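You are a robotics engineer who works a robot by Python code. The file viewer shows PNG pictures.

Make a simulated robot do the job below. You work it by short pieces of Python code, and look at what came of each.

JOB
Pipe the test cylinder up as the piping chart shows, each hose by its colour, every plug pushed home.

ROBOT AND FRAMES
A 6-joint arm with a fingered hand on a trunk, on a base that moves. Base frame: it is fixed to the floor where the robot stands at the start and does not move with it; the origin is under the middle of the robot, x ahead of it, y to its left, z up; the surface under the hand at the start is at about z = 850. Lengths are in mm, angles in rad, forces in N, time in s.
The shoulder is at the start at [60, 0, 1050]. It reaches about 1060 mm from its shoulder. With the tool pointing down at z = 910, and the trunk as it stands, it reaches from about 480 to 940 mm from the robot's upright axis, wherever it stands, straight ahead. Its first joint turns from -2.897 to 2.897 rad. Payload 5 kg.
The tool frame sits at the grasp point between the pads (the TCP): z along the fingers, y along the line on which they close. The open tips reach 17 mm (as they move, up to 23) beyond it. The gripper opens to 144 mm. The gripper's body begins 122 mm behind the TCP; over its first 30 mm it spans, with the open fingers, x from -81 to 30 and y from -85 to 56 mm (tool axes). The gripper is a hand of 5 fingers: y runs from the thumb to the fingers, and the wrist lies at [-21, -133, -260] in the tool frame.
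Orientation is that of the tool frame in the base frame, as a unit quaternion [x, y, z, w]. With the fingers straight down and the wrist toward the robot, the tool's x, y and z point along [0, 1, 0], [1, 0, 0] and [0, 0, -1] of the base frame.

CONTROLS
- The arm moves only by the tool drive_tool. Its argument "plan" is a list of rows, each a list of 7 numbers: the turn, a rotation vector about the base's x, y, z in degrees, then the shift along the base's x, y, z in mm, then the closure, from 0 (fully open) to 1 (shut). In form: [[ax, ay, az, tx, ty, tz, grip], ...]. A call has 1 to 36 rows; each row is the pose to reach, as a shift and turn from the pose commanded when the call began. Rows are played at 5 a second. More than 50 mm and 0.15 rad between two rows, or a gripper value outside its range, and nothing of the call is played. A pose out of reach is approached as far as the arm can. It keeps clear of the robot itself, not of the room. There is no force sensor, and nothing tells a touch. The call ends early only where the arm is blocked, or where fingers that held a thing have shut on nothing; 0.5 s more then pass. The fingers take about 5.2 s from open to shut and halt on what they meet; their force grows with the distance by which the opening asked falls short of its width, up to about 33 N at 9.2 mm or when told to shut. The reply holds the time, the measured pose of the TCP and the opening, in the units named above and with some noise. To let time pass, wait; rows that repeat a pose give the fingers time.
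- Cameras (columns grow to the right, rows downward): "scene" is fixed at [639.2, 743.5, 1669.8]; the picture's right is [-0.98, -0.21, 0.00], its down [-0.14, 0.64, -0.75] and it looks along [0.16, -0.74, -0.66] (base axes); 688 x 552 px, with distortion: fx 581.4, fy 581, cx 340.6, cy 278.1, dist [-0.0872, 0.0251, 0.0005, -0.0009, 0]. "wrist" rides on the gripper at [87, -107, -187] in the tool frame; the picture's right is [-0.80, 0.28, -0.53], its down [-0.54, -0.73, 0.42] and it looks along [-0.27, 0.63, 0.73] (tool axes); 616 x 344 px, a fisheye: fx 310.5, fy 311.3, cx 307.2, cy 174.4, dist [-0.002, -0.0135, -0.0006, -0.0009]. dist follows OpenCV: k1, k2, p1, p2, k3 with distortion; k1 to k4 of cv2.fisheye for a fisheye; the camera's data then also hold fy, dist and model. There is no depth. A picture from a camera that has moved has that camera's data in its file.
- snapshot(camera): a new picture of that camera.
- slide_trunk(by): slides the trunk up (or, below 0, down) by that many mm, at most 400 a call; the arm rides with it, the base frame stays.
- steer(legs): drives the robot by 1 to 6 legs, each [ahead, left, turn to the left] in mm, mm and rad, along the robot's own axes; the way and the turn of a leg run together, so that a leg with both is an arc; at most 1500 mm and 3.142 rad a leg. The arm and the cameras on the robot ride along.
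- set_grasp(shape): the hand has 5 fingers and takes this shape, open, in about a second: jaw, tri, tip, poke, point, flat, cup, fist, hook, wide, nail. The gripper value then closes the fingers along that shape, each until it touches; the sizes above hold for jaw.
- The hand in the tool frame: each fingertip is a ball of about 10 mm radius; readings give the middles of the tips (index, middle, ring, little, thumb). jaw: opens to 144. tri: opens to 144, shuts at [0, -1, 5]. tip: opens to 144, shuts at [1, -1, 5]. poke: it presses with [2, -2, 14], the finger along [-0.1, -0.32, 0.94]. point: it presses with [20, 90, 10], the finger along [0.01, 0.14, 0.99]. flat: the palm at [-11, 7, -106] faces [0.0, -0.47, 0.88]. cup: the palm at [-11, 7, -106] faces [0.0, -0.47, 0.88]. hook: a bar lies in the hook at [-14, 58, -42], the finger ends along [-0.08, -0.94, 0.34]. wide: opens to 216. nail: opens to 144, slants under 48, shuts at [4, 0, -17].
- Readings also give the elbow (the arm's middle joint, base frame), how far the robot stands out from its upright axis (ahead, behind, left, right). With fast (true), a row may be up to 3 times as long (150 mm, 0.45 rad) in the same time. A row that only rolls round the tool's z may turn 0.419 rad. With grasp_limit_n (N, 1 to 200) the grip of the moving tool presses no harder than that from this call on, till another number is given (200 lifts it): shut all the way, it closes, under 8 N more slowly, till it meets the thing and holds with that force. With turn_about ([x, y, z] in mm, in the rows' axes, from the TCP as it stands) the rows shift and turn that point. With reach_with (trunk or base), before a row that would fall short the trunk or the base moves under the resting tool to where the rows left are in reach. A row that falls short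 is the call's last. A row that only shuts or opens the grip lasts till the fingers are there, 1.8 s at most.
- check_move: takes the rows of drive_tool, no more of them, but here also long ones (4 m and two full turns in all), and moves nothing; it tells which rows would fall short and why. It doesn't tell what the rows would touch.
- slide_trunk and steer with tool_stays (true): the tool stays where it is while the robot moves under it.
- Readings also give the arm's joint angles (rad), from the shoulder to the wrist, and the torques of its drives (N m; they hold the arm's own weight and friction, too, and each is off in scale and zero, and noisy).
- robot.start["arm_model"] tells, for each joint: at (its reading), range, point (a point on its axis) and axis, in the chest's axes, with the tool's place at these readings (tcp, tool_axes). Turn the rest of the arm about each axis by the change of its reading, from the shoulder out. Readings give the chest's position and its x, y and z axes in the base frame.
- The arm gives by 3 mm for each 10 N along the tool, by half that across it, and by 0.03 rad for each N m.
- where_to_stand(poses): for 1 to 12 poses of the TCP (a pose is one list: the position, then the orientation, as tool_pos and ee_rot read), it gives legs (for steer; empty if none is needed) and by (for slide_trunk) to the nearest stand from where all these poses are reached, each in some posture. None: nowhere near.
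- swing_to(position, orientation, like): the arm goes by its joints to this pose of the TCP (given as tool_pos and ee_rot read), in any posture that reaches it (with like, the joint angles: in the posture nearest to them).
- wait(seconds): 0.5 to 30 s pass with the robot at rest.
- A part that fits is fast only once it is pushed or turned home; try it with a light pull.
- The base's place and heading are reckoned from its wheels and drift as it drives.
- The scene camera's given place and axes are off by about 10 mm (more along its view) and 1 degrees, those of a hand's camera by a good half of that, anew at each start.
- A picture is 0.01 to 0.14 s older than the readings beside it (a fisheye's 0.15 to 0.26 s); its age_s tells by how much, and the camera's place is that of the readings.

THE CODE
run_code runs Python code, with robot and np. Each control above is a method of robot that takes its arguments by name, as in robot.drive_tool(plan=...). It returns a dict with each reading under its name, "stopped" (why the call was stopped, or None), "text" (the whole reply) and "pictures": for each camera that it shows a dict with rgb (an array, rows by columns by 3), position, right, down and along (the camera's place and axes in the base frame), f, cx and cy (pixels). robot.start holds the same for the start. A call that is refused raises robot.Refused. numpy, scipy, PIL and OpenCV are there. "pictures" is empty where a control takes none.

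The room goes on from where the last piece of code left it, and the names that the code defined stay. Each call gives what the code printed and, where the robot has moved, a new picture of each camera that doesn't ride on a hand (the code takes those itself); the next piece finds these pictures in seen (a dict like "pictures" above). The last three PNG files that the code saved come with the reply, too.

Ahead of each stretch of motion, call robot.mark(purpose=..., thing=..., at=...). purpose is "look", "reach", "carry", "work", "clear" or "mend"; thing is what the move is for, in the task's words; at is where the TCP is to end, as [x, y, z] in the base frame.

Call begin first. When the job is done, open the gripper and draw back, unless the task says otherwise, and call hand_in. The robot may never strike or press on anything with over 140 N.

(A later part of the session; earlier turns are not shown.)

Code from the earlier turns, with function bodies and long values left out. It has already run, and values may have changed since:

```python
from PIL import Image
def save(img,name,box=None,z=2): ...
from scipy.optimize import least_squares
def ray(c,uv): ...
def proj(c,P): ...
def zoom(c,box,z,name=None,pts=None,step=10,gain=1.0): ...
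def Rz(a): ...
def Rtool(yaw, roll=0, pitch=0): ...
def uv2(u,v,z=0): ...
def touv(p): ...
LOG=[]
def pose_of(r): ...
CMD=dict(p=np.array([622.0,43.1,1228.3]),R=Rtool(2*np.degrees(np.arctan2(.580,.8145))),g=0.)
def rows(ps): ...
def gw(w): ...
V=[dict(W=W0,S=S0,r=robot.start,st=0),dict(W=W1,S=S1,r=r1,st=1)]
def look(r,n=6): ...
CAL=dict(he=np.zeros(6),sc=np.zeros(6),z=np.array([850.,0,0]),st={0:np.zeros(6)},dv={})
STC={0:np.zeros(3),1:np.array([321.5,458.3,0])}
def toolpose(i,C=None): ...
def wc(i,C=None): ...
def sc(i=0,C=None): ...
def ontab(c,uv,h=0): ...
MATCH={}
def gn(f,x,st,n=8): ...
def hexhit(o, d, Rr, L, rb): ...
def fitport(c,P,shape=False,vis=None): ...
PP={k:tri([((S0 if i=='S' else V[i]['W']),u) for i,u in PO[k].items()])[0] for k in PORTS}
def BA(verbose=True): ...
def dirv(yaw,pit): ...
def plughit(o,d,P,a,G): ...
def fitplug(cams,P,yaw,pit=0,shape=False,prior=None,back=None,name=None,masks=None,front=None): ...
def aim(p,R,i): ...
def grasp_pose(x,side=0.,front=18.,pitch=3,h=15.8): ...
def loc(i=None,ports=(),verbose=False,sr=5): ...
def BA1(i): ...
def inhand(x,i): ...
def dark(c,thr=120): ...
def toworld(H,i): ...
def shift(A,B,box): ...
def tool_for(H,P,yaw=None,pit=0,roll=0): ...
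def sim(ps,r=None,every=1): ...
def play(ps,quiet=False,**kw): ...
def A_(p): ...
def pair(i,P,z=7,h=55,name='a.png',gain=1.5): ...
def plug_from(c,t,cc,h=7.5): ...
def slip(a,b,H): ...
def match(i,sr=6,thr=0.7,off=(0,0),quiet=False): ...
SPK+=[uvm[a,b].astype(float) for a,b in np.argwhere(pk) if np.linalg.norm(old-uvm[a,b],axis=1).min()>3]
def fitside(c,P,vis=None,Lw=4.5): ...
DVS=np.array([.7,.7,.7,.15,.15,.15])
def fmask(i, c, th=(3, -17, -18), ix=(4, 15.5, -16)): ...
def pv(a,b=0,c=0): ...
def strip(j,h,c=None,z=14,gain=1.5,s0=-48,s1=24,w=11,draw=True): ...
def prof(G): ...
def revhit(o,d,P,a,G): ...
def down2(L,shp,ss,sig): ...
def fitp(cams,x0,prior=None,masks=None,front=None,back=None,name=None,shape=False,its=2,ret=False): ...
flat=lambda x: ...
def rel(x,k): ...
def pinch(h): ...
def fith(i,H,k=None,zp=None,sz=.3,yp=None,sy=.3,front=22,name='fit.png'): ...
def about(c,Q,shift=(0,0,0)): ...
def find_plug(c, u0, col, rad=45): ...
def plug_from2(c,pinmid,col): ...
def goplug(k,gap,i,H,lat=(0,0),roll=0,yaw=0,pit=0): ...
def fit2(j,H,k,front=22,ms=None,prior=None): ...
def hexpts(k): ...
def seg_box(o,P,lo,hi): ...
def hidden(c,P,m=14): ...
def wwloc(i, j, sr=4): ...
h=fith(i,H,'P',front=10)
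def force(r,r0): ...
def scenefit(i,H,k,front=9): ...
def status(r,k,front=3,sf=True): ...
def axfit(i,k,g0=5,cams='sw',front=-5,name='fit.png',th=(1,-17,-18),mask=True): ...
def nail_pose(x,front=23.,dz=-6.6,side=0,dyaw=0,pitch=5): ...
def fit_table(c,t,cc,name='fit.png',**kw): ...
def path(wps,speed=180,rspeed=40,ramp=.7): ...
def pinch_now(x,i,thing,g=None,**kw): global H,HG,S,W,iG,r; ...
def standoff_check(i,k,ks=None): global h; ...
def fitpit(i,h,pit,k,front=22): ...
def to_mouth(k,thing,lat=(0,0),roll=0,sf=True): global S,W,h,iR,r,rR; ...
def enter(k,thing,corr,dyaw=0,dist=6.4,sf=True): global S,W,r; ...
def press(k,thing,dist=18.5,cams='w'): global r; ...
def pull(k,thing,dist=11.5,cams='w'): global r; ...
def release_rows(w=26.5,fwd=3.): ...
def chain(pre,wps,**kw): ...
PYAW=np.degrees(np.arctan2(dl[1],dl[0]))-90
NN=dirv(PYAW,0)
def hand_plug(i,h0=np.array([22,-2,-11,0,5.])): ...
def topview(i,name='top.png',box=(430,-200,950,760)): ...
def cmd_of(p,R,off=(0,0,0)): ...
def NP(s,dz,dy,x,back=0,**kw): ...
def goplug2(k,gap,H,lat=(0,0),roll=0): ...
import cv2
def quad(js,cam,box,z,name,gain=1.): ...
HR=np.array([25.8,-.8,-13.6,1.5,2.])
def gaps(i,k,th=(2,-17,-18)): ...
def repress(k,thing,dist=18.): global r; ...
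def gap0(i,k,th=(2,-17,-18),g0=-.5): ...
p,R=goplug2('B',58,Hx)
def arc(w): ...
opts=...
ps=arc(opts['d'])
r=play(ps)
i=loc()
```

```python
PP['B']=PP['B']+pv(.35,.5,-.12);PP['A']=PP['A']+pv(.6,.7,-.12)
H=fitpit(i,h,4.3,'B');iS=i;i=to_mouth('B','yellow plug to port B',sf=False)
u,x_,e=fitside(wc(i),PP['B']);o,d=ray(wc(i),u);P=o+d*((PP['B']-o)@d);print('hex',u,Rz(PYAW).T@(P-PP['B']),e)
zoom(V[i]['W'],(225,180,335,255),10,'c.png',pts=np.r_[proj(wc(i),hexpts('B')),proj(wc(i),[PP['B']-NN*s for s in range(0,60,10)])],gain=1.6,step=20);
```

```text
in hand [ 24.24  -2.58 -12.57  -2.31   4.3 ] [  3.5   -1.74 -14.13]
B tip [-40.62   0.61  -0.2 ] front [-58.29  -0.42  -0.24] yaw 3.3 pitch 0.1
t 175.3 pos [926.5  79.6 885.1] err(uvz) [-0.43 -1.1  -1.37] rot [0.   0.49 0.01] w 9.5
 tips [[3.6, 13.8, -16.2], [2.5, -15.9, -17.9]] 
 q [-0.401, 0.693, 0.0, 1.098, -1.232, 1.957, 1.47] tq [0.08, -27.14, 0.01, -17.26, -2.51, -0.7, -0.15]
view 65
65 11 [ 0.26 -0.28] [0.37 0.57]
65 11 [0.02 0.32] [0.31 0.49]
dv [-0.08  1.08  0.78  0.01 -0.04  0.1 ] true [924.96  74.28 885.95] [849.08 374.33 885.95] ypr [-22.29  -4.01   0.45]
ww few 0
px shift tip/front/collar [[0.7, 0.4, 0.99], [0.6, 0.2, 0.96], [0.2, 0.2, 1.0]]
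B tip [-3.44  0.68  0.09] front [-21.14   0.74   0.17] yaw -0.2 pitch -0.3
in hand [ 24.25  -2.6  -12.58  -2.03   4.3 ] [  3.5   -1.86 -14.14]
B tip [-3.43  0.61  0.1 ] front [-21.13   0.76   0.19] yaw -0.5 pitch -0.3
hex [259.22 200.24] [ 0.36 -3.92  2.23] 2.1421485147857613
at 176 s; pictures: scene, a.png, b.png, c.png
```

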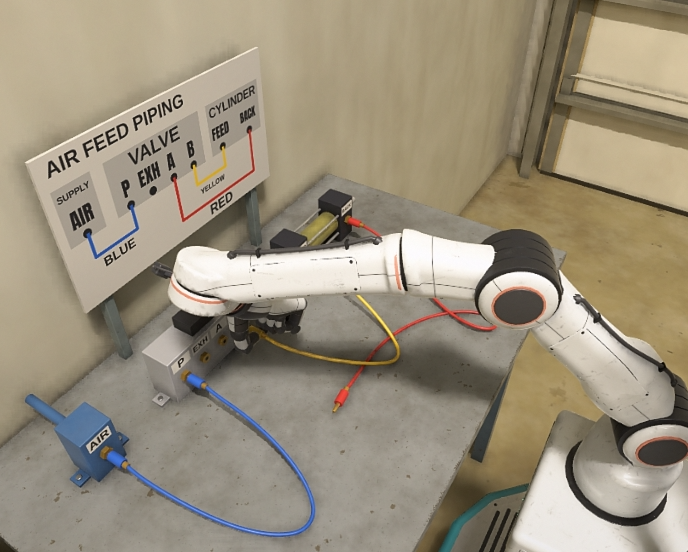

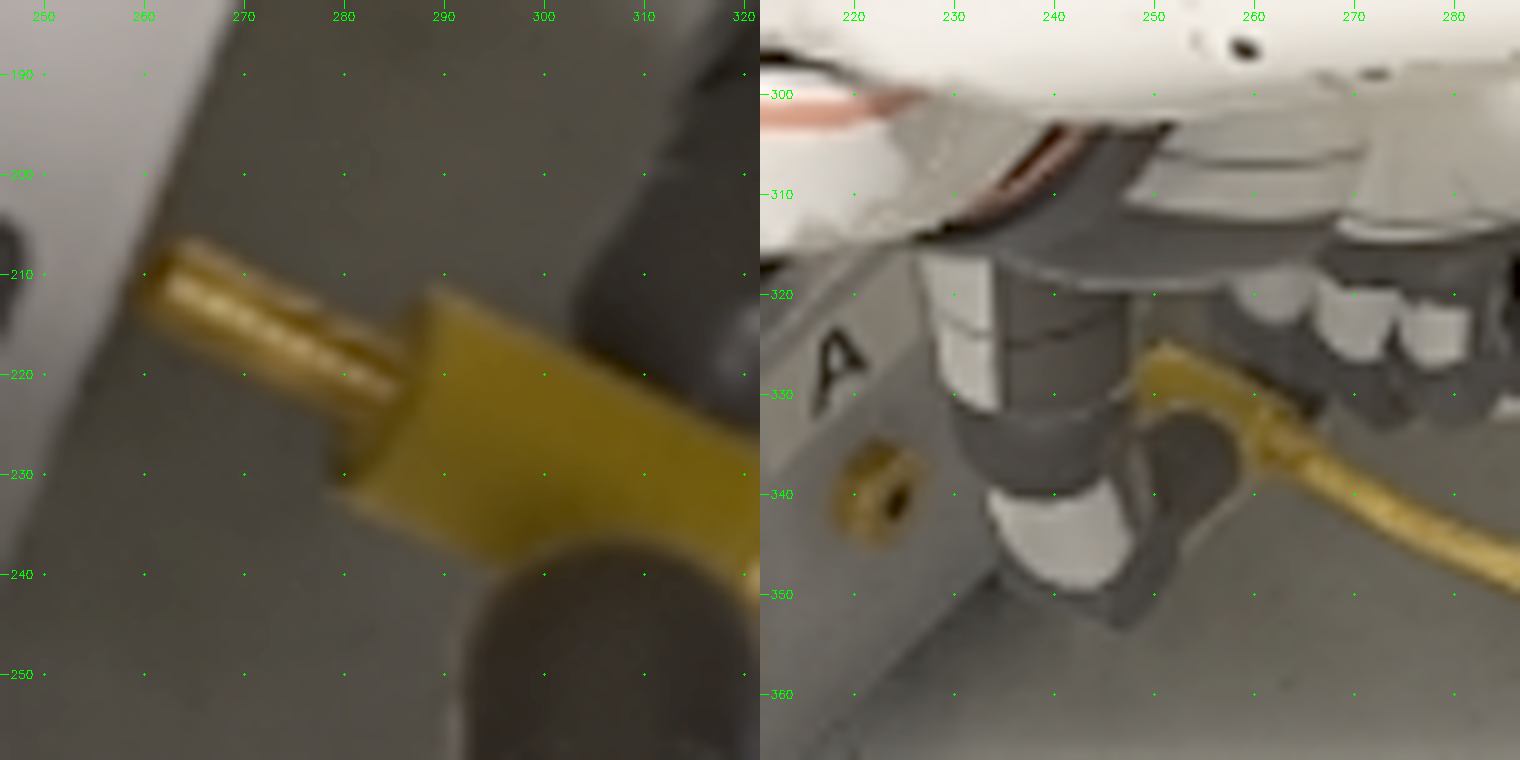

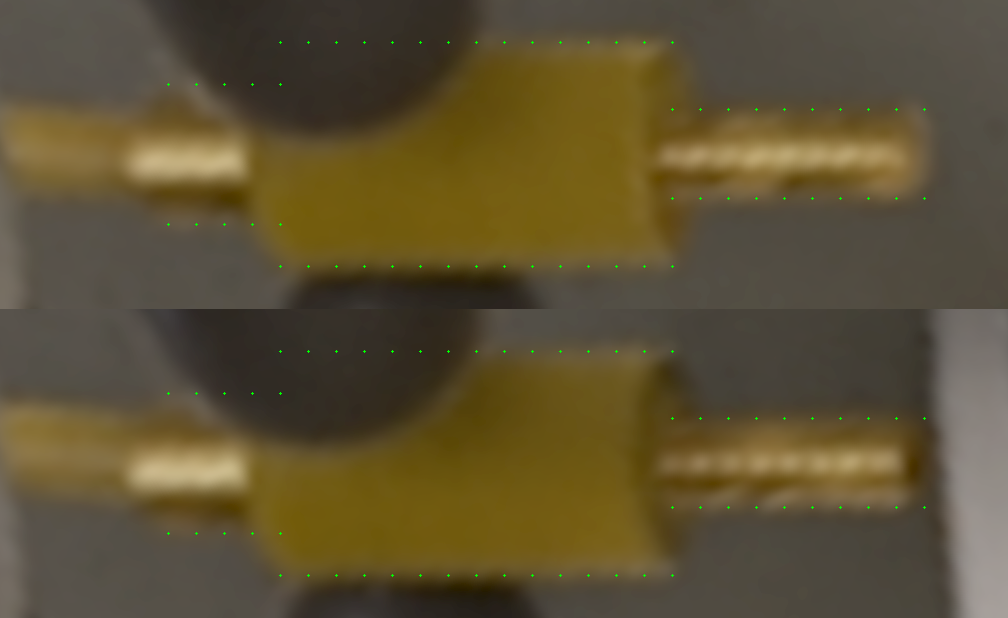

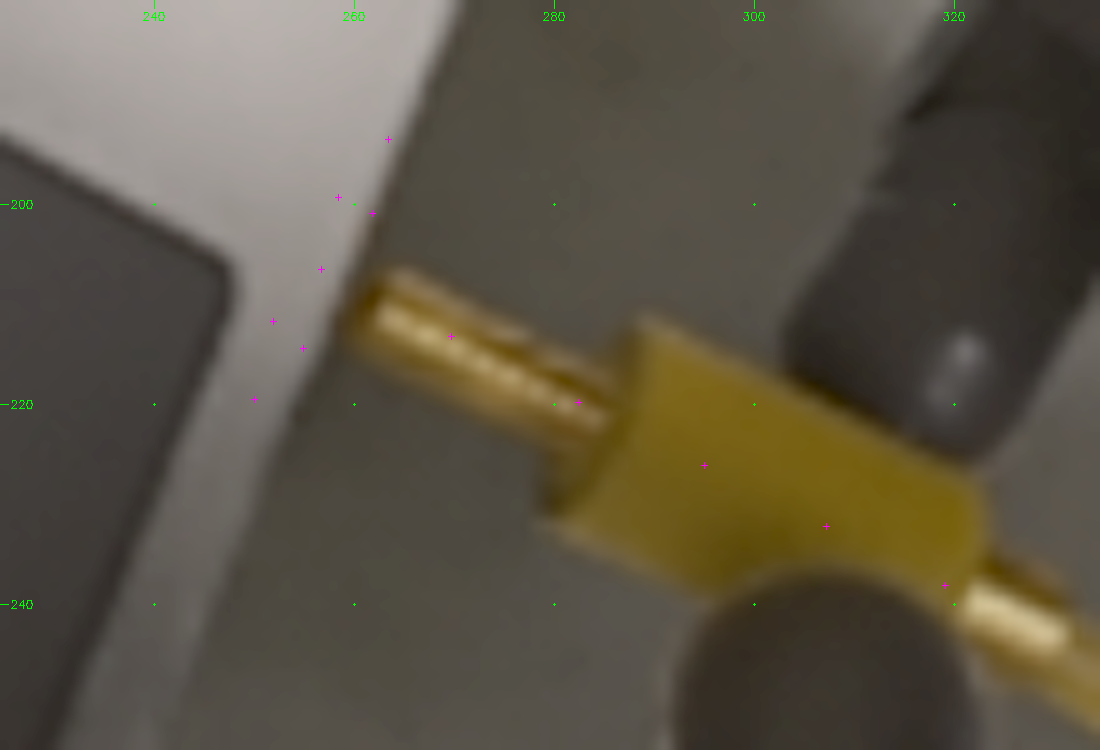

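```python
H=h;i=enter('B','yellow plug into port B',(-.55,.15),0,dist=6.4,sf=False)
```

```text
t 177.1 pos [933.1  76.9 884.9] err(uvz) [ 0.3  -0.87 -1.72] rot [0.   0.49 0.01] w 9.0
 tips [[4.9, 13.1, -16.7], [2.5, -15.9, -17.9]] 
 q [-0.398, 0.712, 0.0, 1.065, -1.239, 1.969, 1.454] tq [-0.31, -27.92, -0.38, -17.2, -2.49, -0.78, -0.13]
view 66
ww few 3
px shift tip/front/collar [[5.0, 3.4, 0.97], [-0.2, -0.1, 0.97], [-1.4, -0.5, 1.0]]
push force (in,left,up) [-0.2  0.4  0.6]
B tip [ 3.81 -0.77 -0.74] front [-13.89  -0.59  -0.62] yaw -0.6 pitch -0.4
at 177 s; pictures: scene, a.png, b.png
```

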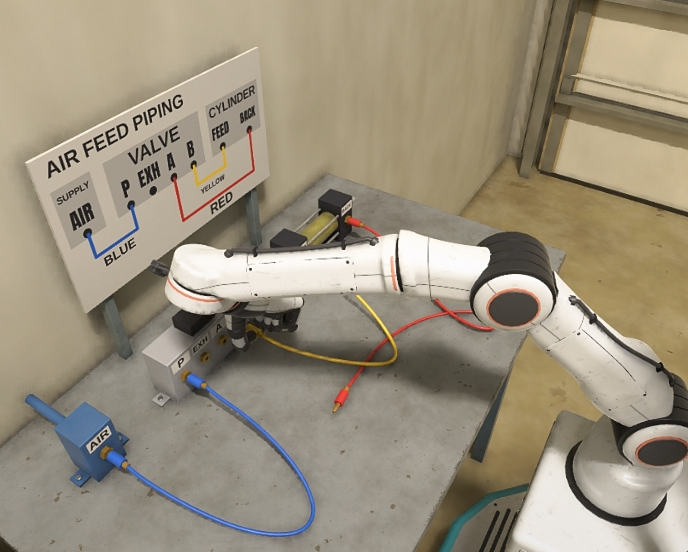

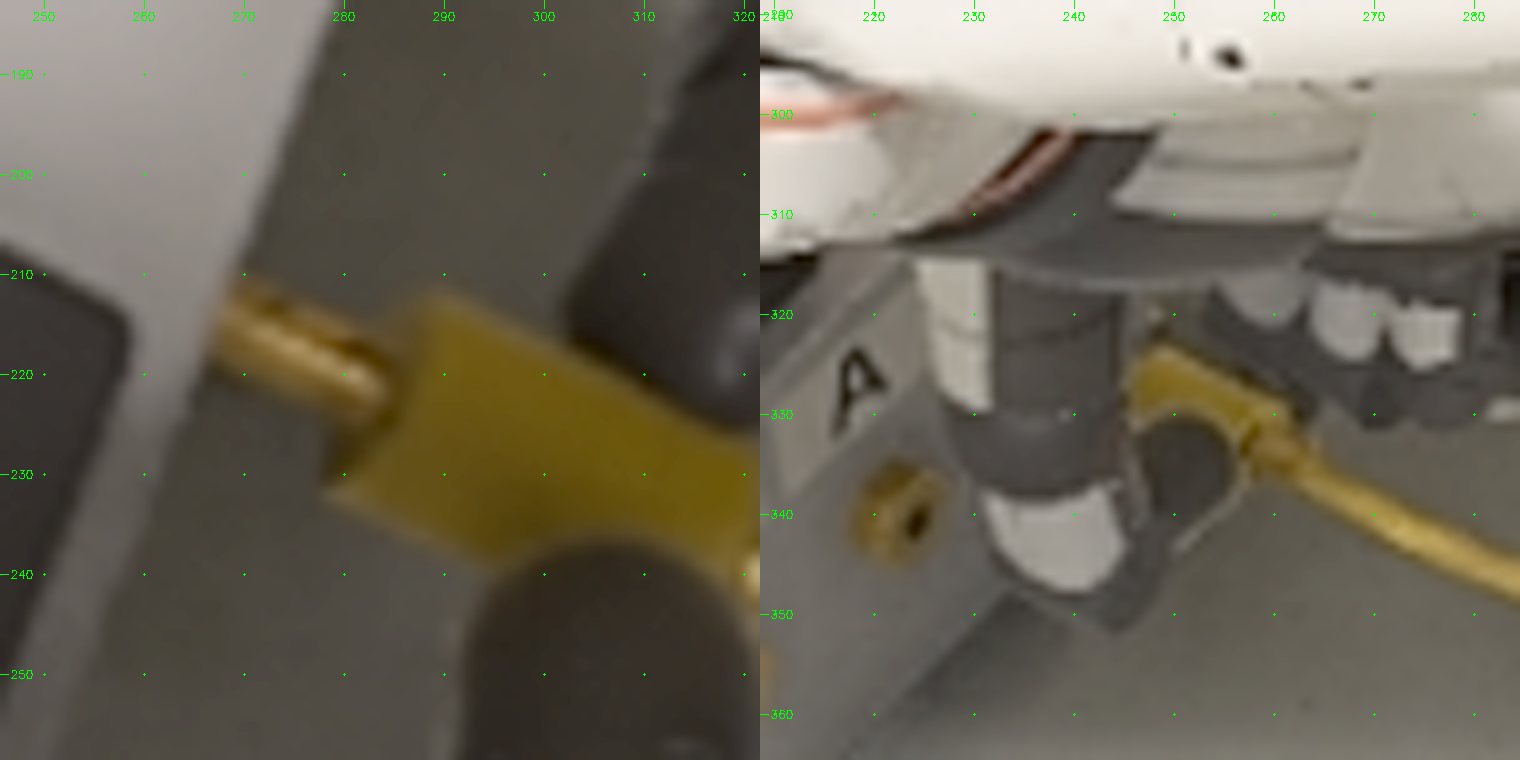

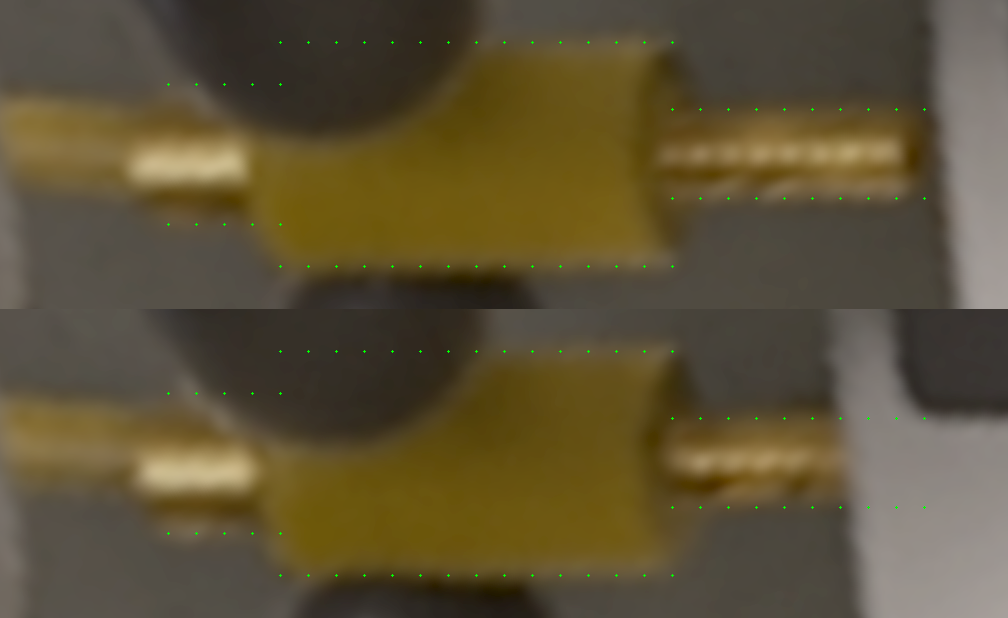

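```python
def press2(k,thing,dist=26.,up=.3):
    global r
    p0=CMD['p'].copy();R=CMD['R'];robot.mark(purpose='work',thing=thing,at=(p0+pv(dist)).tolist())
    r=play([(p0+pv(s*dist,0,min(1,3*s)*up),R,1.) for s in ((.06,.16,.29,.42,.55,.67,.78,.88,.96,1) if dist>9 else (.4,.8,1))],grasp_limit_n=33);i=status(r,k,sf=False);gaps(i,k);return i
def gaps(i,k,th=(2,-17,-18)):
    for g0 in (-1,2,5): axfit(i,k,g0,'w',front=-16,th=th,name=None)
    for g0 in (0,4): axfit(i,k,g0,'s',front=-16,th=th,name=None)
i=press2('B','yellow plug into port B',26.)
```

```text
t 179.3 pos [949.6  71.7 886.7] err(uvz) [-8.41 -0.1  -0.22] rot [ 0.1   0.24 -0.68] w 8.2
 tips [[3.8, 14.0, -16.1], [0.4, -15.0, -19.7]] 
 q [-0.386, 0.787, 0.0, 0.942, -1.265, 2.019, 1.401] tq [0.85, -28.44, -0.34, -24.84, -5.35, -7.51, 1.1]
view 67
ww few 4
px shift tip/front/collar [[-5.0, -5.0, 0.13], [2.4, 1.0, 0.4], [4.1, 0.1, 0.97]]
push force (in,left,up) [32.5  4.  -0.5]
B tip [21.2  -0.6   1.06] front [ 3.5  -0.25  1.11] yaw -1.1 pitch -0.2
67 w B tip [18.49  0.09  0.04] front [ 0.8 -0.3  0.1] yaw 1.3 pitch -0.2
67 w B tip [15.86  0.03  0.07] front [-1.84 -0.24 -0.02] yaw 0.9 pitch 0.3
67 w B tip [11.47 -0.09  0.08] front [-6.23 -0.19  0.03] yaw 0.3 pitch 0.1
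67 s B tip [17.94  0.08  0.  ] front [ 0.24 -0.11  0.04] yaw 0.6 pitch -0.1
67 s B tip [16.04  0.06  0.  ] front [-1.65 -0.1   0.03] yaw 0.5 pitch -0.1
at 179 s; pictures: scene, a.png
```

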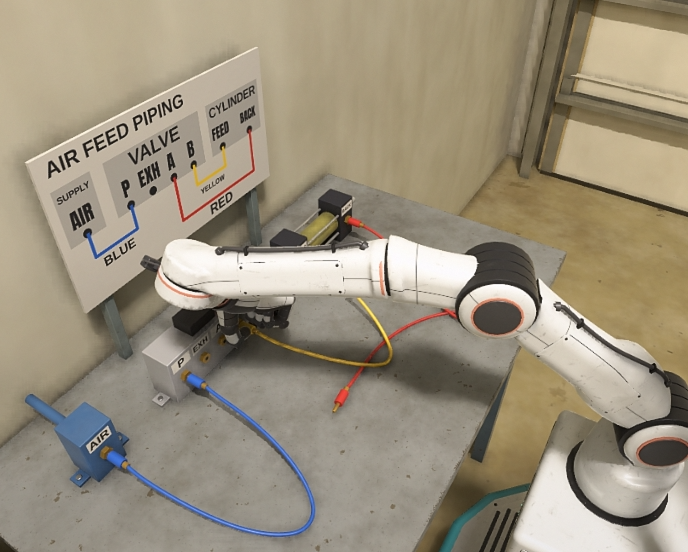

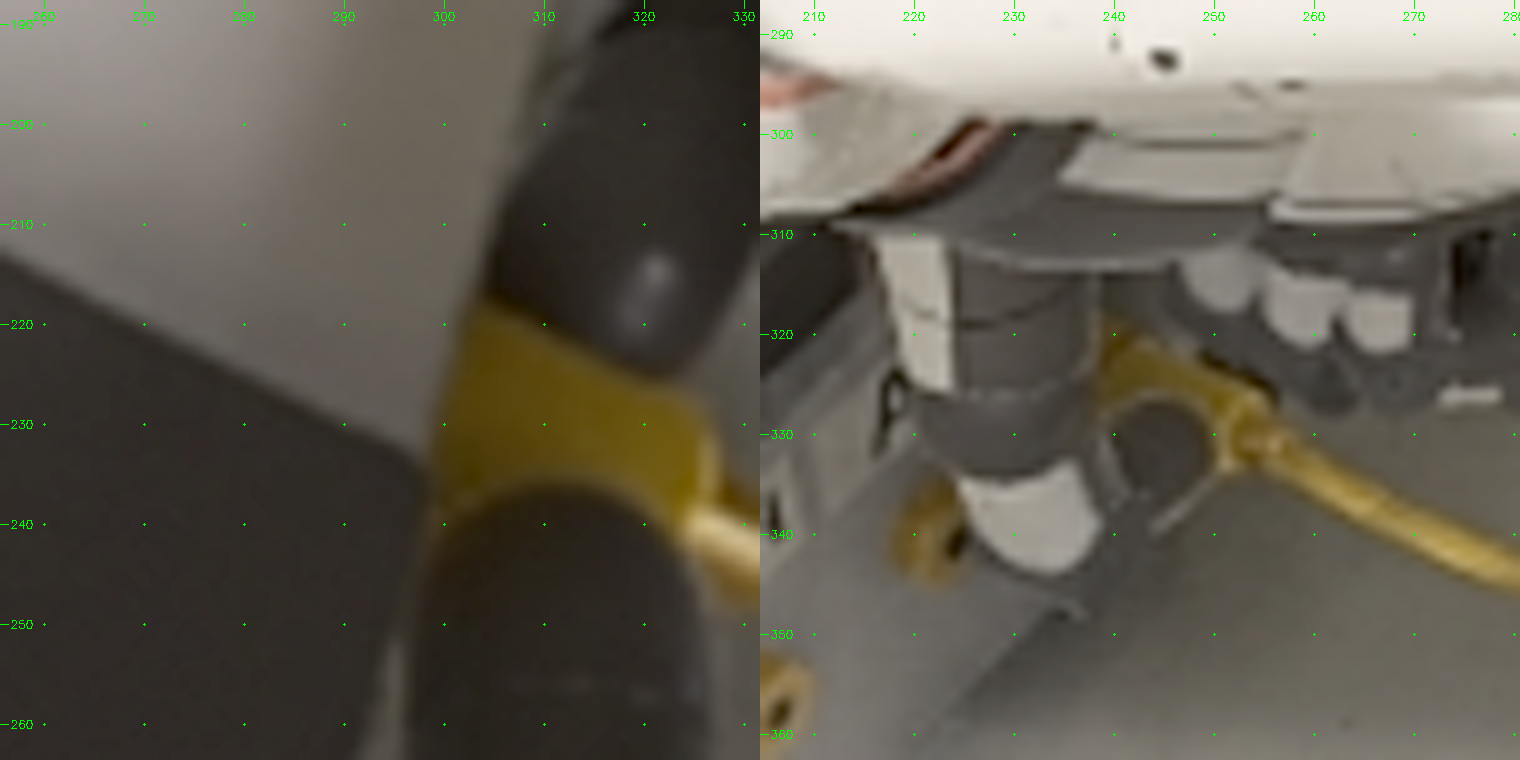

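```python
i=pull('B','yellow plug in port B',dist=13,cams='');gaps(i,'B')
topview(i);zoom(V[i]['S'],(290,345,400,440),9,'b.png',gain=1.2);
```

```text
t 180.6 pos [946.9  71.5 885.6] err(uvz) [ 2.11 -1.31 -1.32] rot [-0.18  0.18  0.01] w 7.8
 tips [[4.1, 13.8, -15.8], [2.4, -16.2, -18.5]] 
 q [-0.391, 0.761, 0.0, 0.984, -1.26, 1.997, 1.415] tq [0.93, -28.93, -0.57, -16.56, -2.55, 1.01, -0.51]
view 68
ww few 3
px shift tip/front/collar [[2.2, -5.0, 0.16], [5.0, 5.0, 0.48], [0.9, -1.0, 0.97]]
push force (in,left,up) [-9.1 -2.5  3.5]
B tip [18.76 -1.13  0.15] front [ 1.06 -0.98  0.17] yaw -0.5 pitch -0.1
68 w B tip [18.17  0.09  0.03] front [ 0.48 -0.19  0.04] yaw 0.9 pitch -0.0
68 w B tip [15.8   0.03  0.07] front [-1.9  -0.16 -0.02] yaw 0.6 pitch 0.3
68 w B tip [11.68 -0.12  0.07] front [-6.02 -0.06  0.04] yaw -0.2 pitch 0.1
68 s B tip [17.66  0.05 -0.  ] front [-0.04 -0.09  0.02] yaw 0.5 pitch -0.1
68 s B tip [17.66  0.06  0.  ] front [-0.03 -0.08  0.03] yaw 0.5 pitch -0.1
at 181 s; pictures: scene, a.png, top.png, b.png
```

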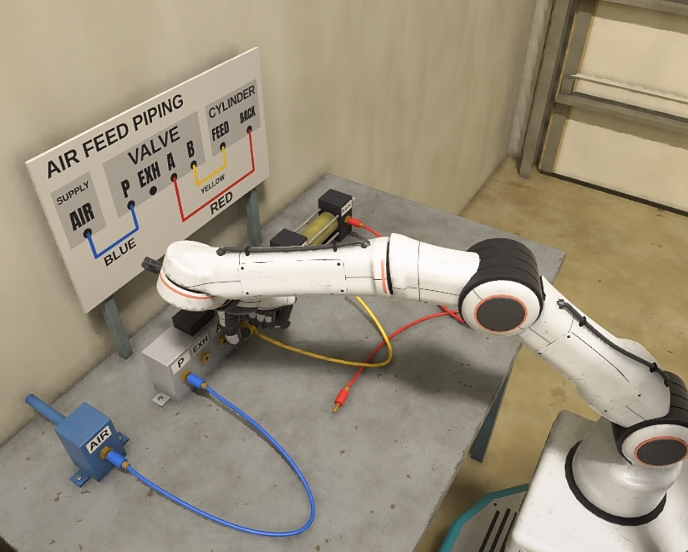

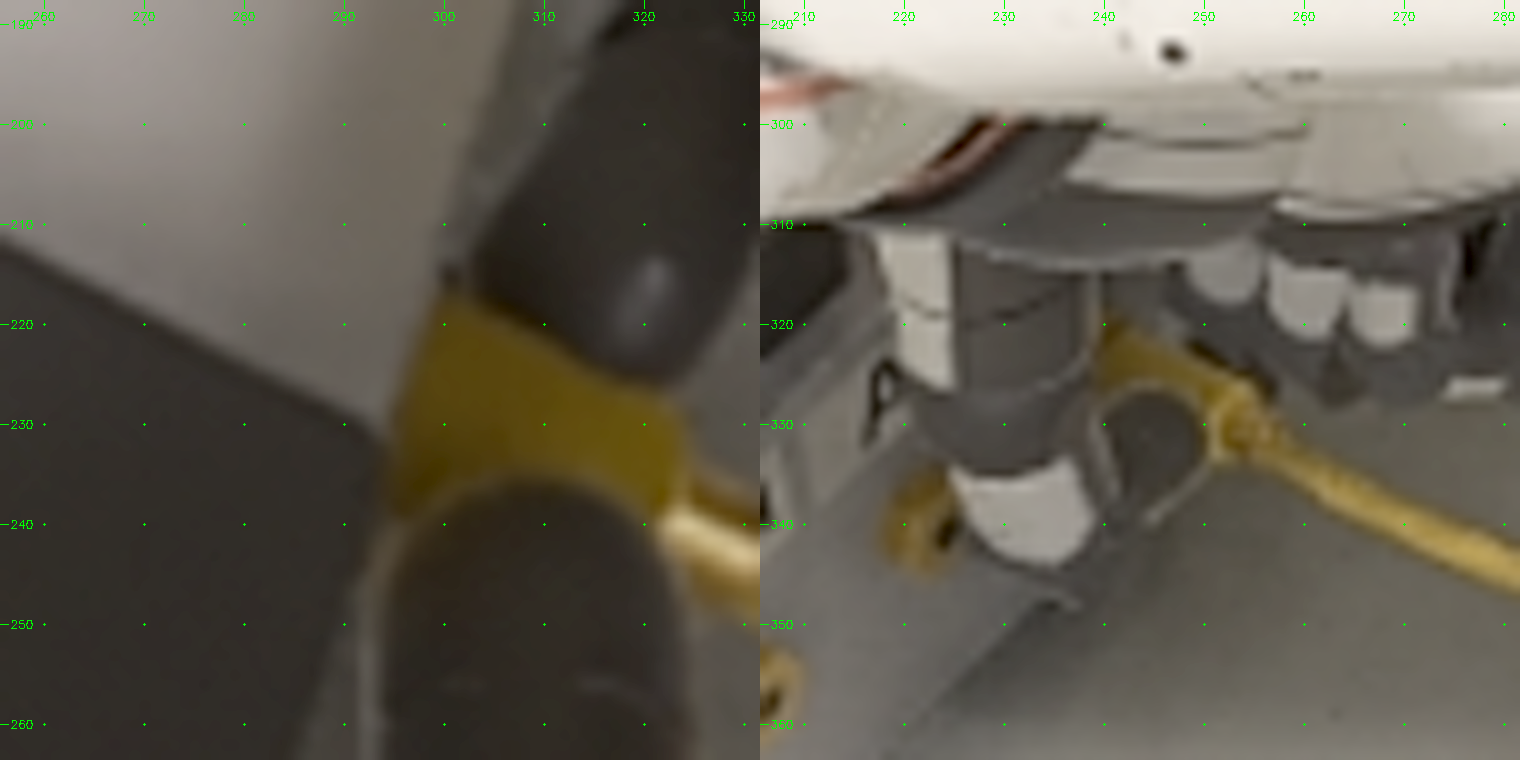

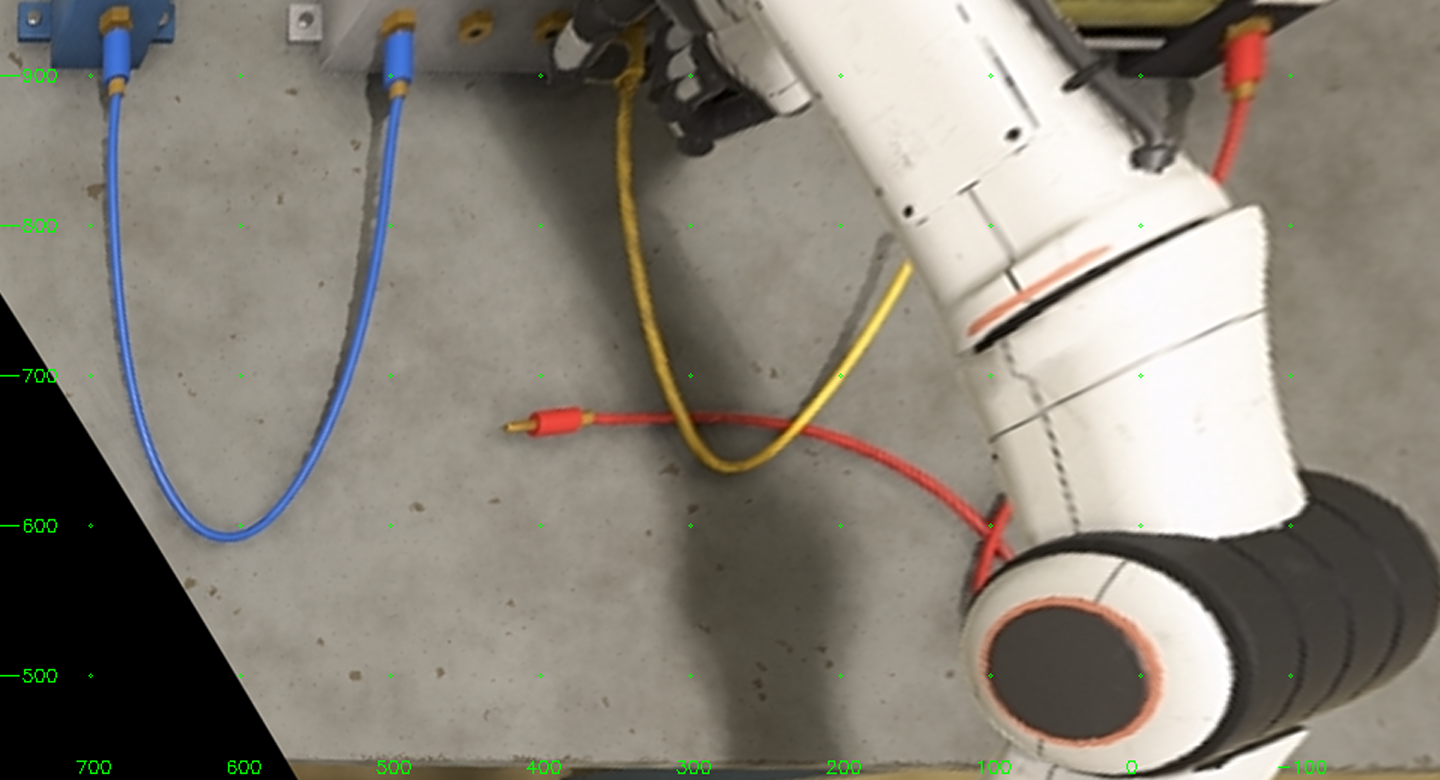

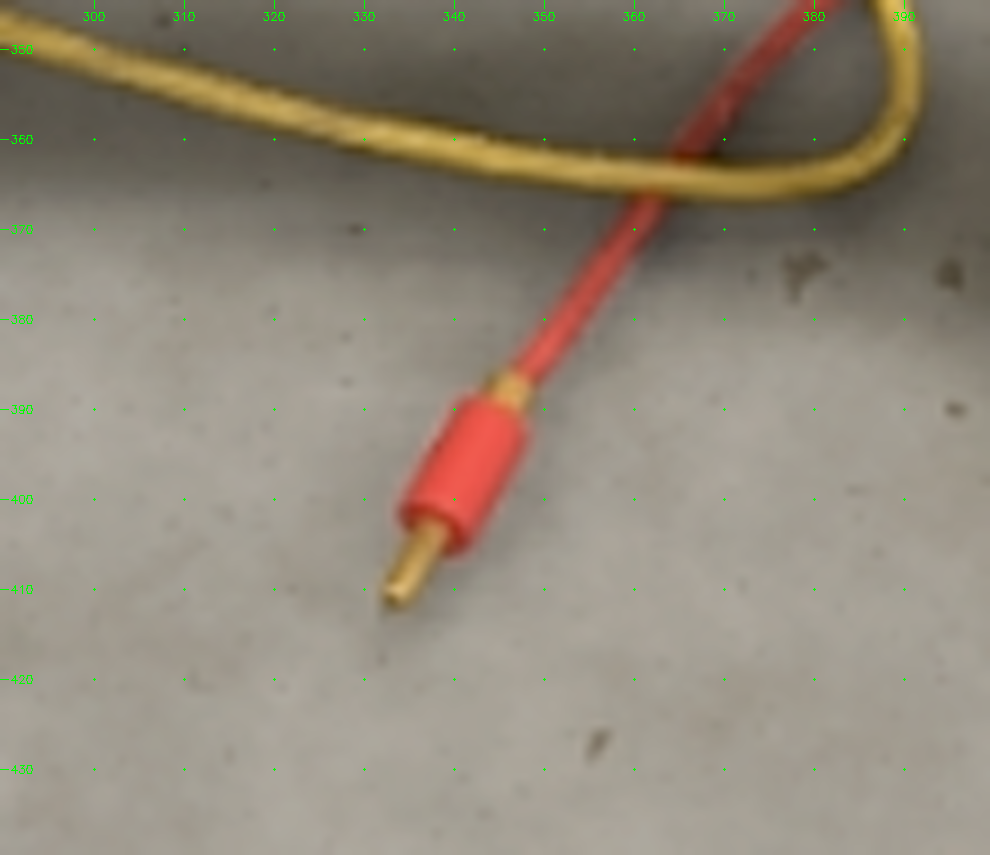

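```python
xR=fit_table(sc(i),(333,411.5),(346,388),name=None)
def sideview(j,xt,name=None,z=6):
    p,R=toolpose(j);ys=np.arange(-90,90,1/z);zs=np.arange(-90,10,1/z);Y,Z=np.meshgrid(ys,zs)
    P=p+np.c_[np.full(Y.size,xt),Y.ravel(),Z.ravel()]@R.T;U=proj(sc(j),P).astype(np.float32)
    im=cv2.remap(V[j]['S']['rgb'],U[:,0].reshape(Y.shape),U[:,1].reshape(Y.shape),cv2.INTER_CUBIC);im=(255*(im/255.)**.7).astype(np.uint8)
    for y in range(-80,90,10):
        for zz in range(-80,10,10): cv2.circle(im,(int((y+90)*z),int((zz+90)*z)),1,(0,255,0))
        cv2.putText(im,str(y),(int((y+90)*z)-8,12),0,.4,(0,255,0))
    for ro,col in((0,(255,0,0)),(12,(255,0,255)),(20,(0,0,255)),(28,(0,255,255))):
        cv2.circle(im,(int((-1.5+48*np.cos(np.radians(ro))+90)*z),int((-14-48*np.sin(np.radians(-ro))+90)*z)),8*z,col,1)
    return im
Image.fromarray(np.vstack([sideview(63,5),sideview(47,5)])).save('a.png')
print(Rtool(0,-12,0))
```

```text
plug [761.4  165.49 857.67  77.14  -0.  ] [664.62 406.69 857.67]
[[ 1.    0.    0.  ]
 [ 0.   -0.98 -0.21]
 [ 0.    0.21 -0.98]]
at 181 s; pictures: a.png
```

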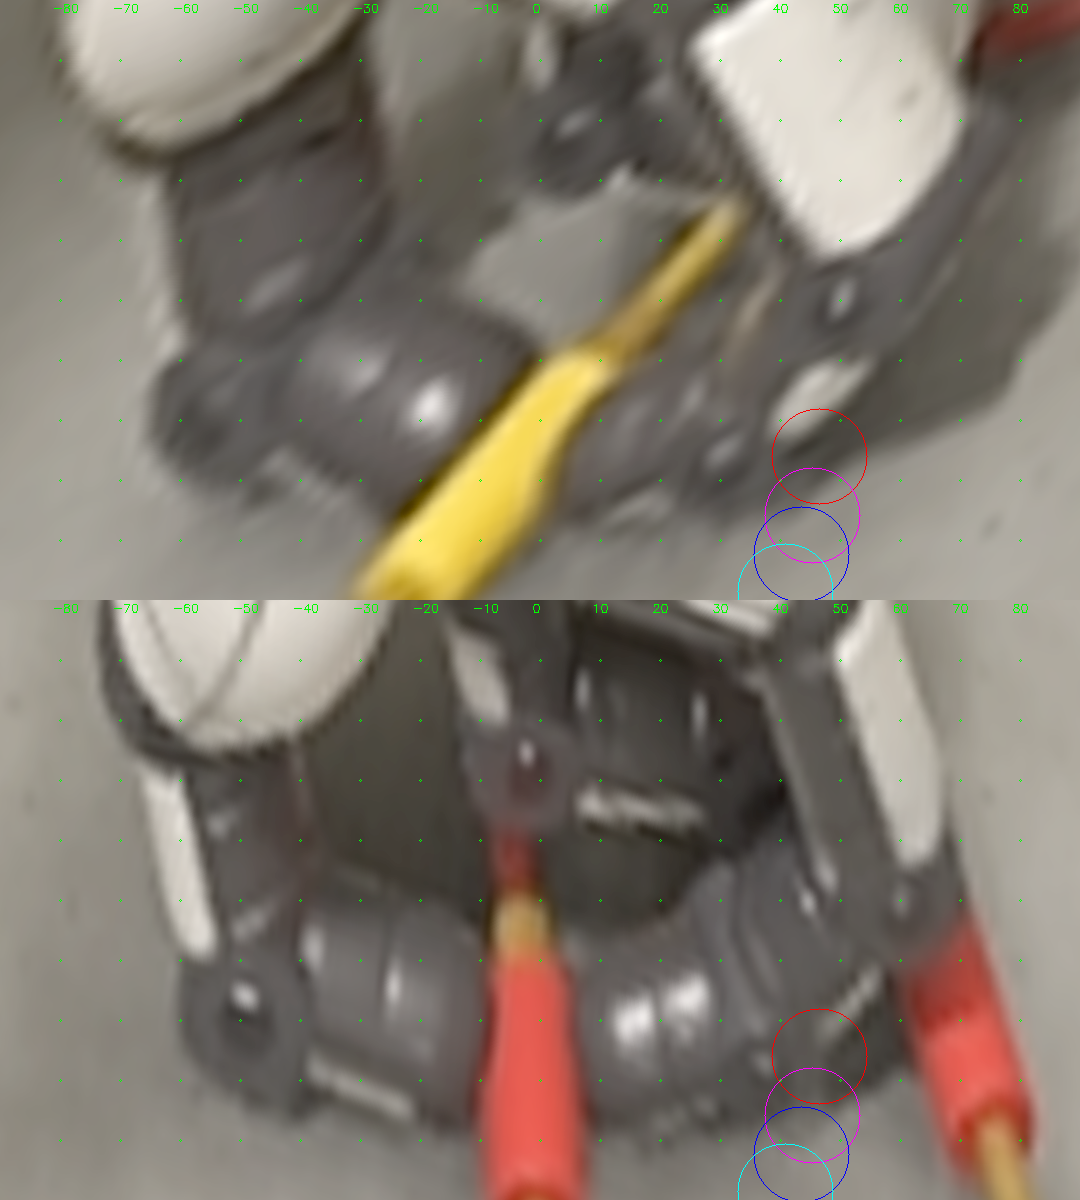

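```python
print(STC,CAL['st'],DVS)
print(V[36]['r']['text']);print(V[38]['r']['text']);print(r['text'])
Hn=np.array([24.3,-1.9,-12.5,0,4.5])
for k_,ro,hh in (('A',-18,Hn),('P',0,HR),('P',15,HR),('AIR',0,HR)):
    print(k_,ro);sim([goplug2(k_,-12,hh,roll=ro)+(1,)])
```

```text
{0: array([0., 0., 0.]), 1: array([321.5, 458.3,   0. ]), 2: array([217.8, 186.8,   0. ])} {0: array([ 1.94, -8.2 ,  0.05,  0.01, -0.01,  0.69]), 2: array([-1.18, -4.33, -0.02,  0.  , -0.01, -0.16])} [0.7  0.7  0.7  0.15 0.15 0.15]
time: 89.8
tool_pos: [1049.7, 371.0, 886.0]
ee_rot: [0.981, -0.19, 0.046, 0.007]
grip_width: 8.0
shape: nail
fingertips: [[4.0, 13.7, -15.6], [-11.7, -3.1, -83.6], [-36.0, -6.2, -92.8], [-53.2, -7.2, -100.8], [3.6, -16.2, -17.1]]
joint angles: [-0.431, 0.81, 0.0, 1.152, -1.148, 1.759, 1.696]
joint torques: [-0.26, -26.82, 0.13, -14.51, -1.82, 1.84, -0.51]
elbow: [659.5, 469.9, 1266.3]
joints allow a turn about the tool's z of: [0.698, -1.571]
trunk travel left (down, up): [-459.0, 131.0]
robot x, y, heading: [321.9, 458.2, -0.33]
stands out: [808.0, 319.0, 340.0, 319.0]
chest position: [327.4, 462.4, 1049.8]
chest axes: [[0.9456, -0.3253, -0.002], [0.3253, 0.9456, -0.0013], [0.0023, 0.0005, 1.0]]
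time: 101.3
tool_pos: [594.9, -102.2, 969.6]
ee_rot: [0.261, 0.964, 0.022, -0.038]
grip_width: 27.4
shape: nail
fingertips: [[2.8, 23.9, -14.9], [-11.4, -5.4, -66.4], [-36.0, -9.9, -79.3], [-51.8, -11.5, -87.4], [2.7, -25.1, -17.8]]
joint angles: [0.635, 0.164, 0.0, 1.669, -0.133, 2.07, -2.724]
joint torques: [-0.46, -17.34, -0.08, -16.43, 2.72, 2.28, -0.14]
elbow: [328.6, 89.9, 1290.4]
trunk travel left (down, up): [-359.0, 231.0]
robot x, y, heading: [217.8, 186.8, -0.333]
stands out: [553.0, 319.0, 319.0, 366.0]
chest position: [219.2, 188.8, 950.9]
chest axes: [[0.9454, -0.3259, -0.0007], [0.3259, 0.9454, 0.0002], [0.0005, -0.0004, 1.0]]
time: 180.6
tool_pos: [946.9, 71.5, 885.6]
ee_rot: [0.981, -0.192, 0.037, 0.004]
grip_width: 7.8
shape: nail
fingertips: [[4.1, 13.8, -15.8], [-11.8, -4.2, -83.1], [-35.6, -6.0, -93.1], [-52.8, -7.9, -100.2], [2.4, -16.2, -18.5]]
joint angles: [-0.391, 0.761, 0.0, 0.984, -1.26, 1.997, 1.415]
joint torques: [0.93, -28.93, -0.57, -16.56, -2.55, 1.01, -0.51]
elbow: [547.3, 186.6, 1180.3]
joints allow a turn about the tool's z of: [0.349, -1.571]
trunk travel left (down, up): [-359.0, 231.0]
robot x, y, heading: [218.1, 186.7, -0.333]
stands out: [824.0, 319.0, 321.0, 319.0]
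chest position: [221.4, 189.9, 949.9]
chest axes: [[0.9454, -0.326, -0.0021], [0.326, 0.9454, -0.0012], [0.0023, 0.0005, 1.0]]
A -18
0 [883. 424. 888.] [-0.53  1.06  0.    0.6  -1.81  2.43  1.09] 0.0 0.55
P 0
0 [881. 524. 886.] [-0.56  1.21  0.    0.21 -1.66  2.57  0.91] 8.7 0.78
P 15
0 [881. 527. 886.] [-0.48  0.98  0.    0.55 -1.13  2.17  1.25] 0.0 0.43
AIR 0
0 [882. 701. 886.] [-0.75  1.21  0.    0.21 -1.39  2.27  1.33] 70.2 0.78
at 181 s; pictures: none, as the robot has not moved
```

```python
g=gw(25);pB=CMD['p'].copy();R=goplug2('B',5,HR)[1]
ps=chain(release_rows(25,2.5),[(CMD['p']+pv(-3,0,24),CMD['R'],g,60),(CMD['p']+pv(-28,12,50),R,g)],speed=120,rspeed=42,ramp=.5)
robot.mark(purpose='clear',thing='yellow plug in port B',at=ps[-1][0].tolist())
r=play(ps,grasp_limit_n=12)
robot.mark(purpose='mend',thing='blue plug in AIR',at=(PP['AIR']-NN*31-[0,0,14]).tolist())
r=robot.steer(legs=[[0,285,0]]);print(r['text'],r['stopped'])
p_,R_=pose_of(r);CMD.update(p=p_,R=R_);r['cmd']=dict(CMD);LOG.append(r)
STAND=3;STC[3]=np.r_[r['robot x, y, heading'][:2],0];CAL['st'][3]=CAL['st'][2].copy()
S,W=look(r);i=len(V)-1;match(i,14,.7)
save(W['rgb'],'a.png',z=2)
```

```text
t 183.5 pos [922.5  93.5 935.9] err(uvz) [-0.28 -0.82 -1.02] rot [-0.07  0.14 -0.1 ] w 26.1
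 tips [[3.0, 23.0, -16.2], [2.9, -23.8, -17.5]] 
 q [-0.424, 0.668, 0.0, 1.016, -1.319, 2.094, 1.278] tq [-0.05, -25.91, 0.09, -17.68, -2.77, -0.95, -0.25]
time: 185.6
tool_pos: [1017.2, 363.0, 935.1]
ee_rot: [0.987, -0.16, 0.017, 0.005]
grip_width: 26.1
shape: nail
fingertips: [[3.0, 23.0, -16.2], [-12.8, -5.3, -68.2], [-34.8, -9.9, -77.2], [-51.6, -11.4, -88.1], [2.9, -23.8, -17.5]]
joint angles: [-0.422, 0.668, 0.0, 1.016, -1.319, 2.096, 1.276]
joint torques: [-1.44, -25.93, 0.15, -18.06, -2.58, -0.96, -0.17]
elbow: [619.1, 463.8, 1201.3]
trunk travel left (down, up): [-359.0, 231.0]
robot x, y, heading: [314.2, 458.1, -0.333]
stands out: [793.0, 319.0, 333.0, 319.0]
chest position: [313.9, 461.1, 950.2]
chest axes: [[0.9448, -0.3277, -0.0014], [0.3277, 0.9448, -0.0008], [0.0016, 0.0003, 1.0]] None
view 69
69 24 [ 0.1  -4.54] [0.32 0.49]
at 186 s; pictures: scene, a.png
```

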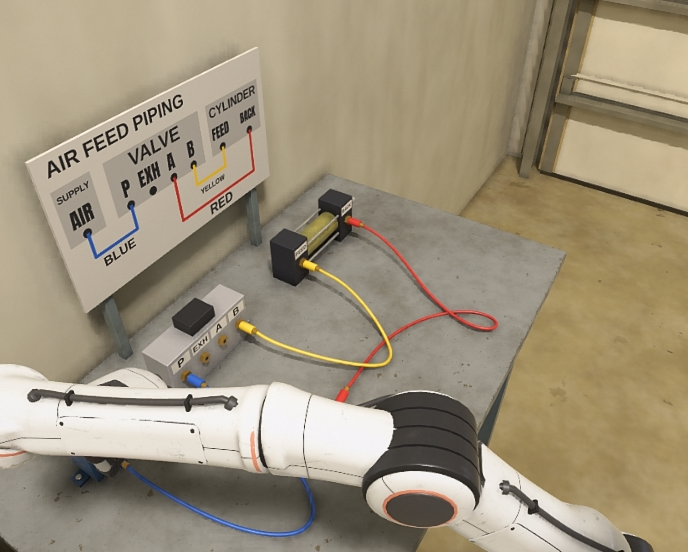

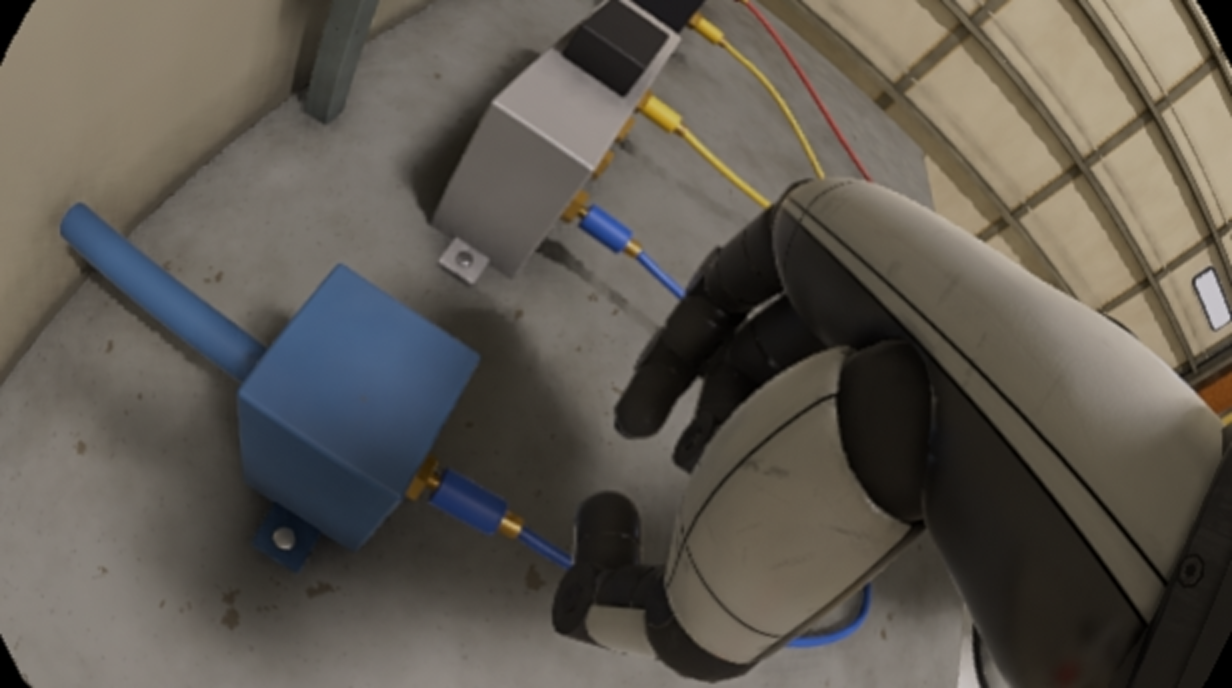

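```python
def fitstand(js):
    cS=sc(0);D={}
    for j in js:
        X=[np.mean([ontab(cS,SPK[o[0]])]+[ontab(wc(n),m[1]) for n in MATCH if V[n]['st']!=STAND for m in MATCH[n] if m[0]==o[0]],0) for o in MATCH[j]];D[j]=(X,np.array([o[1] for o in MATCH[j]]))
    def f(x):
        C=dict(CAL);C['st']=dict(CAL['st']);C['st'][STAND]=x[:6];C['dv']={j:x[6+6*n:12+6*n] for n,j in enumerate(js)}
        return np.concatenate([(proj(wc(j,C),D[j][0])-D[j][1]).ravel()/.25 for j in js]+[C['dv'][j]/DVS for j in js]+[x[:6]/[15,15,.5,.04,.04,.6]])
    s=least_squares(f,np.r_[CAL['st'][STAND],np.zeros(6*len(js))],loss='soft_l1',f_scale=2);CAL['st'][STAND]=s.x[:6]
    for n,j in enumerate(js): CAL['dv'][j]=s.x[6+6*n:12+6*n]
    print('stand',s.x[:6],'dv',s.x[6:].reshape(-1,6))
fitstand([i]);match(i,4,.7);fitstand([i])
for k_ in ('AIR','P','B','FEED'):
    for g0 in (0,4): axfit(i,k_,g0,'w',front=2,name=None,mask=False)
for k_ in ('B','FEED','BACK'):
    for g0 in (0,3): axfit(i,k_,g0,'s',front=2,name=None,mask=False)
u,x_,e=fitside(wc(i),PP['AIR']);o,d=ray(wc(i),u);P=o+d*((PP['AIR']-o)@d);print('hex',u,Rz(PYAW).T@(P-PP['AIR']),e)
p,R=goplug2('AIR',4.5,HR);print(touv(p),touv(CMD['p']))
```

```text
stand [-0.95  0.11  0.2  -0.01 -0.01 -0.12] dv [[-0.    0.    0.41 -0.05  0.06 -0.01]]
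69 27 [0.02 0.  ] [0.28 0.26]
stand [-0.92  0.29  0.2  -0.01 -0.01 -0.13] dv [[-0.    0.    0.41 -0.11  0.1  -0.01]]
69 w AIR tip [12.92  0.09  0.02] front [-4.78 -0.15  0.  ] yaw 0.7 pitch 0.1
69 w AIR tip [12.91  0.06  0.03] front [-4.79 -0.15  0.01] yaw 0.7 pitch 0.1
69 w P tip [13.3  -0.03  0.1 ] front [-4.4  -0.17  0.09] yaw 0.4 pitch 0.0
69 w P tip [13.32 -0.05  0.09] front [-4.38 -0.17  0.07] yaw 0.4 pitch 0.0
69 w B tip [17.38  0.08  0.13] front [-0.32 -0.25  0.24] yaw 1.1 pitch -0.4
69 w B tip [17.16  0.07  0.11] front [-0.54 -0.24  0.23] yaw 1.0 pitch -0.4
69 w FEED tip [17.77  0.03  0.06] front [ 0.07 -0.09  0.14] yaw 0.4 pitch -0.2
69 w FEED tip [17.78  0.05  0.05] front [ 0.08 -0.12  0.13] yaw 0.5 pitch -0.3
69 s B tip [17.81 -0.01  0.07] front [ 0.11 -0.2   0.09] yaw 0.6 pitch -0.1
69 s B tip [17.79 -0.    0.07] front [ 0.09 -0.22  0.08] yaw 0.7 pitch -0.0
69 s FEED tip [17.96 -0.01  0.06] front [ 0.26 -0.11  0.07] yaw 0.3 pitch -0.0
69 s FEED tip [18.04 -0.    0.06] front [ 0.34 -0.11  0.05] yaw 0.4 pitch 0.0
69 s BACK tip [17.53 -0.12  0.02] front [-0.17  0.13 -0.07] yaw -0.8 pitch 0.3
69 s BACK tip [17.5  -0.1   0.02] front [-0.2   0.13 -0.07] yaw -0.8 pitch 0.3
hex [214.56 240.49] [-1.59  0.55 -0.06] 2.5570828785947004
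[867.98 696.53 885.65] [841.24 677.33 935.1 ]
at 186 s; pictures: none, as the robot has not moved
```

```python
HR=np.array([25.3,-1.,-13.6,1.5,2.])
p,R=goplug2('AIR',4.8,HR);g=gw(25)
ps=path([(p+pv(-2,-1,24),R,g),(p,R,g,45)],speed=100,ramp=.5);sim(ps,every=4)
robot.mark(purpose='mend',thing='blue plug in AIR',at=p.tolist())
r=play(ps,grasp_limit_n=12);S,W=look(r);i=loc()
x=axfit(i,'AIR',4.8,'w',front=-8,th=(3,-24,-18))
H=inhand(x,i);print(H,pinch(H));pair(i,x[:3]-NN*12)
```

```text
0 [844. 679. 933.] [-0.42  0.69  0.    1.   -1.32  2.09  1.28] 0.0 0.02
4 [868. 696. 896.] [-0.43  0.8   0.    0.89 -1.31  2.08  1.29] 0.0 0.02
7 [868. 696. 886.] [-0.43  0.81  0.    0.91 -1.29  2.05  1.32] 0.0 0.0
t 187.3 pos [1048.1  372.9  887.2] err(uvz) [-1.01  0.5   1.53] rot [-0.21  0.04 -0.3 ] w 26.1
 tips [[3.0, 23.0, -16.2], [2.9, -23.8, -17.5]] 
 q [-0.431, 0.806, 0.0, 0.908, -1.299, 2.065, 1.318] tq [-0.81, -28.08, -0.1, -17.78, -2.54, -0.94, -0.23]
view 70
70 6 [0.59 2.48] [0.14 0.25]
70 6 [ 0.08 -0.08] [0.13 0.21]
dv [-0.47 -2.59 -0.37  0.01  0.05 -0.01] true [1046.54  368.83  887.19] [867.03 692.48 887.19] ypr [-18.57  -1.9   -0.24]
70 w AIR tip [13.21 -0.04  0.03] front [-4.49 -0.05  0.03] yaw 0.0 pitch 0.0
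[ 25.3   -2.99 -11.9    1.16   1.9 ] [  3.5   -3.43 -12.62]
at 187 s; pictures: scene, fit.png, a.png
```

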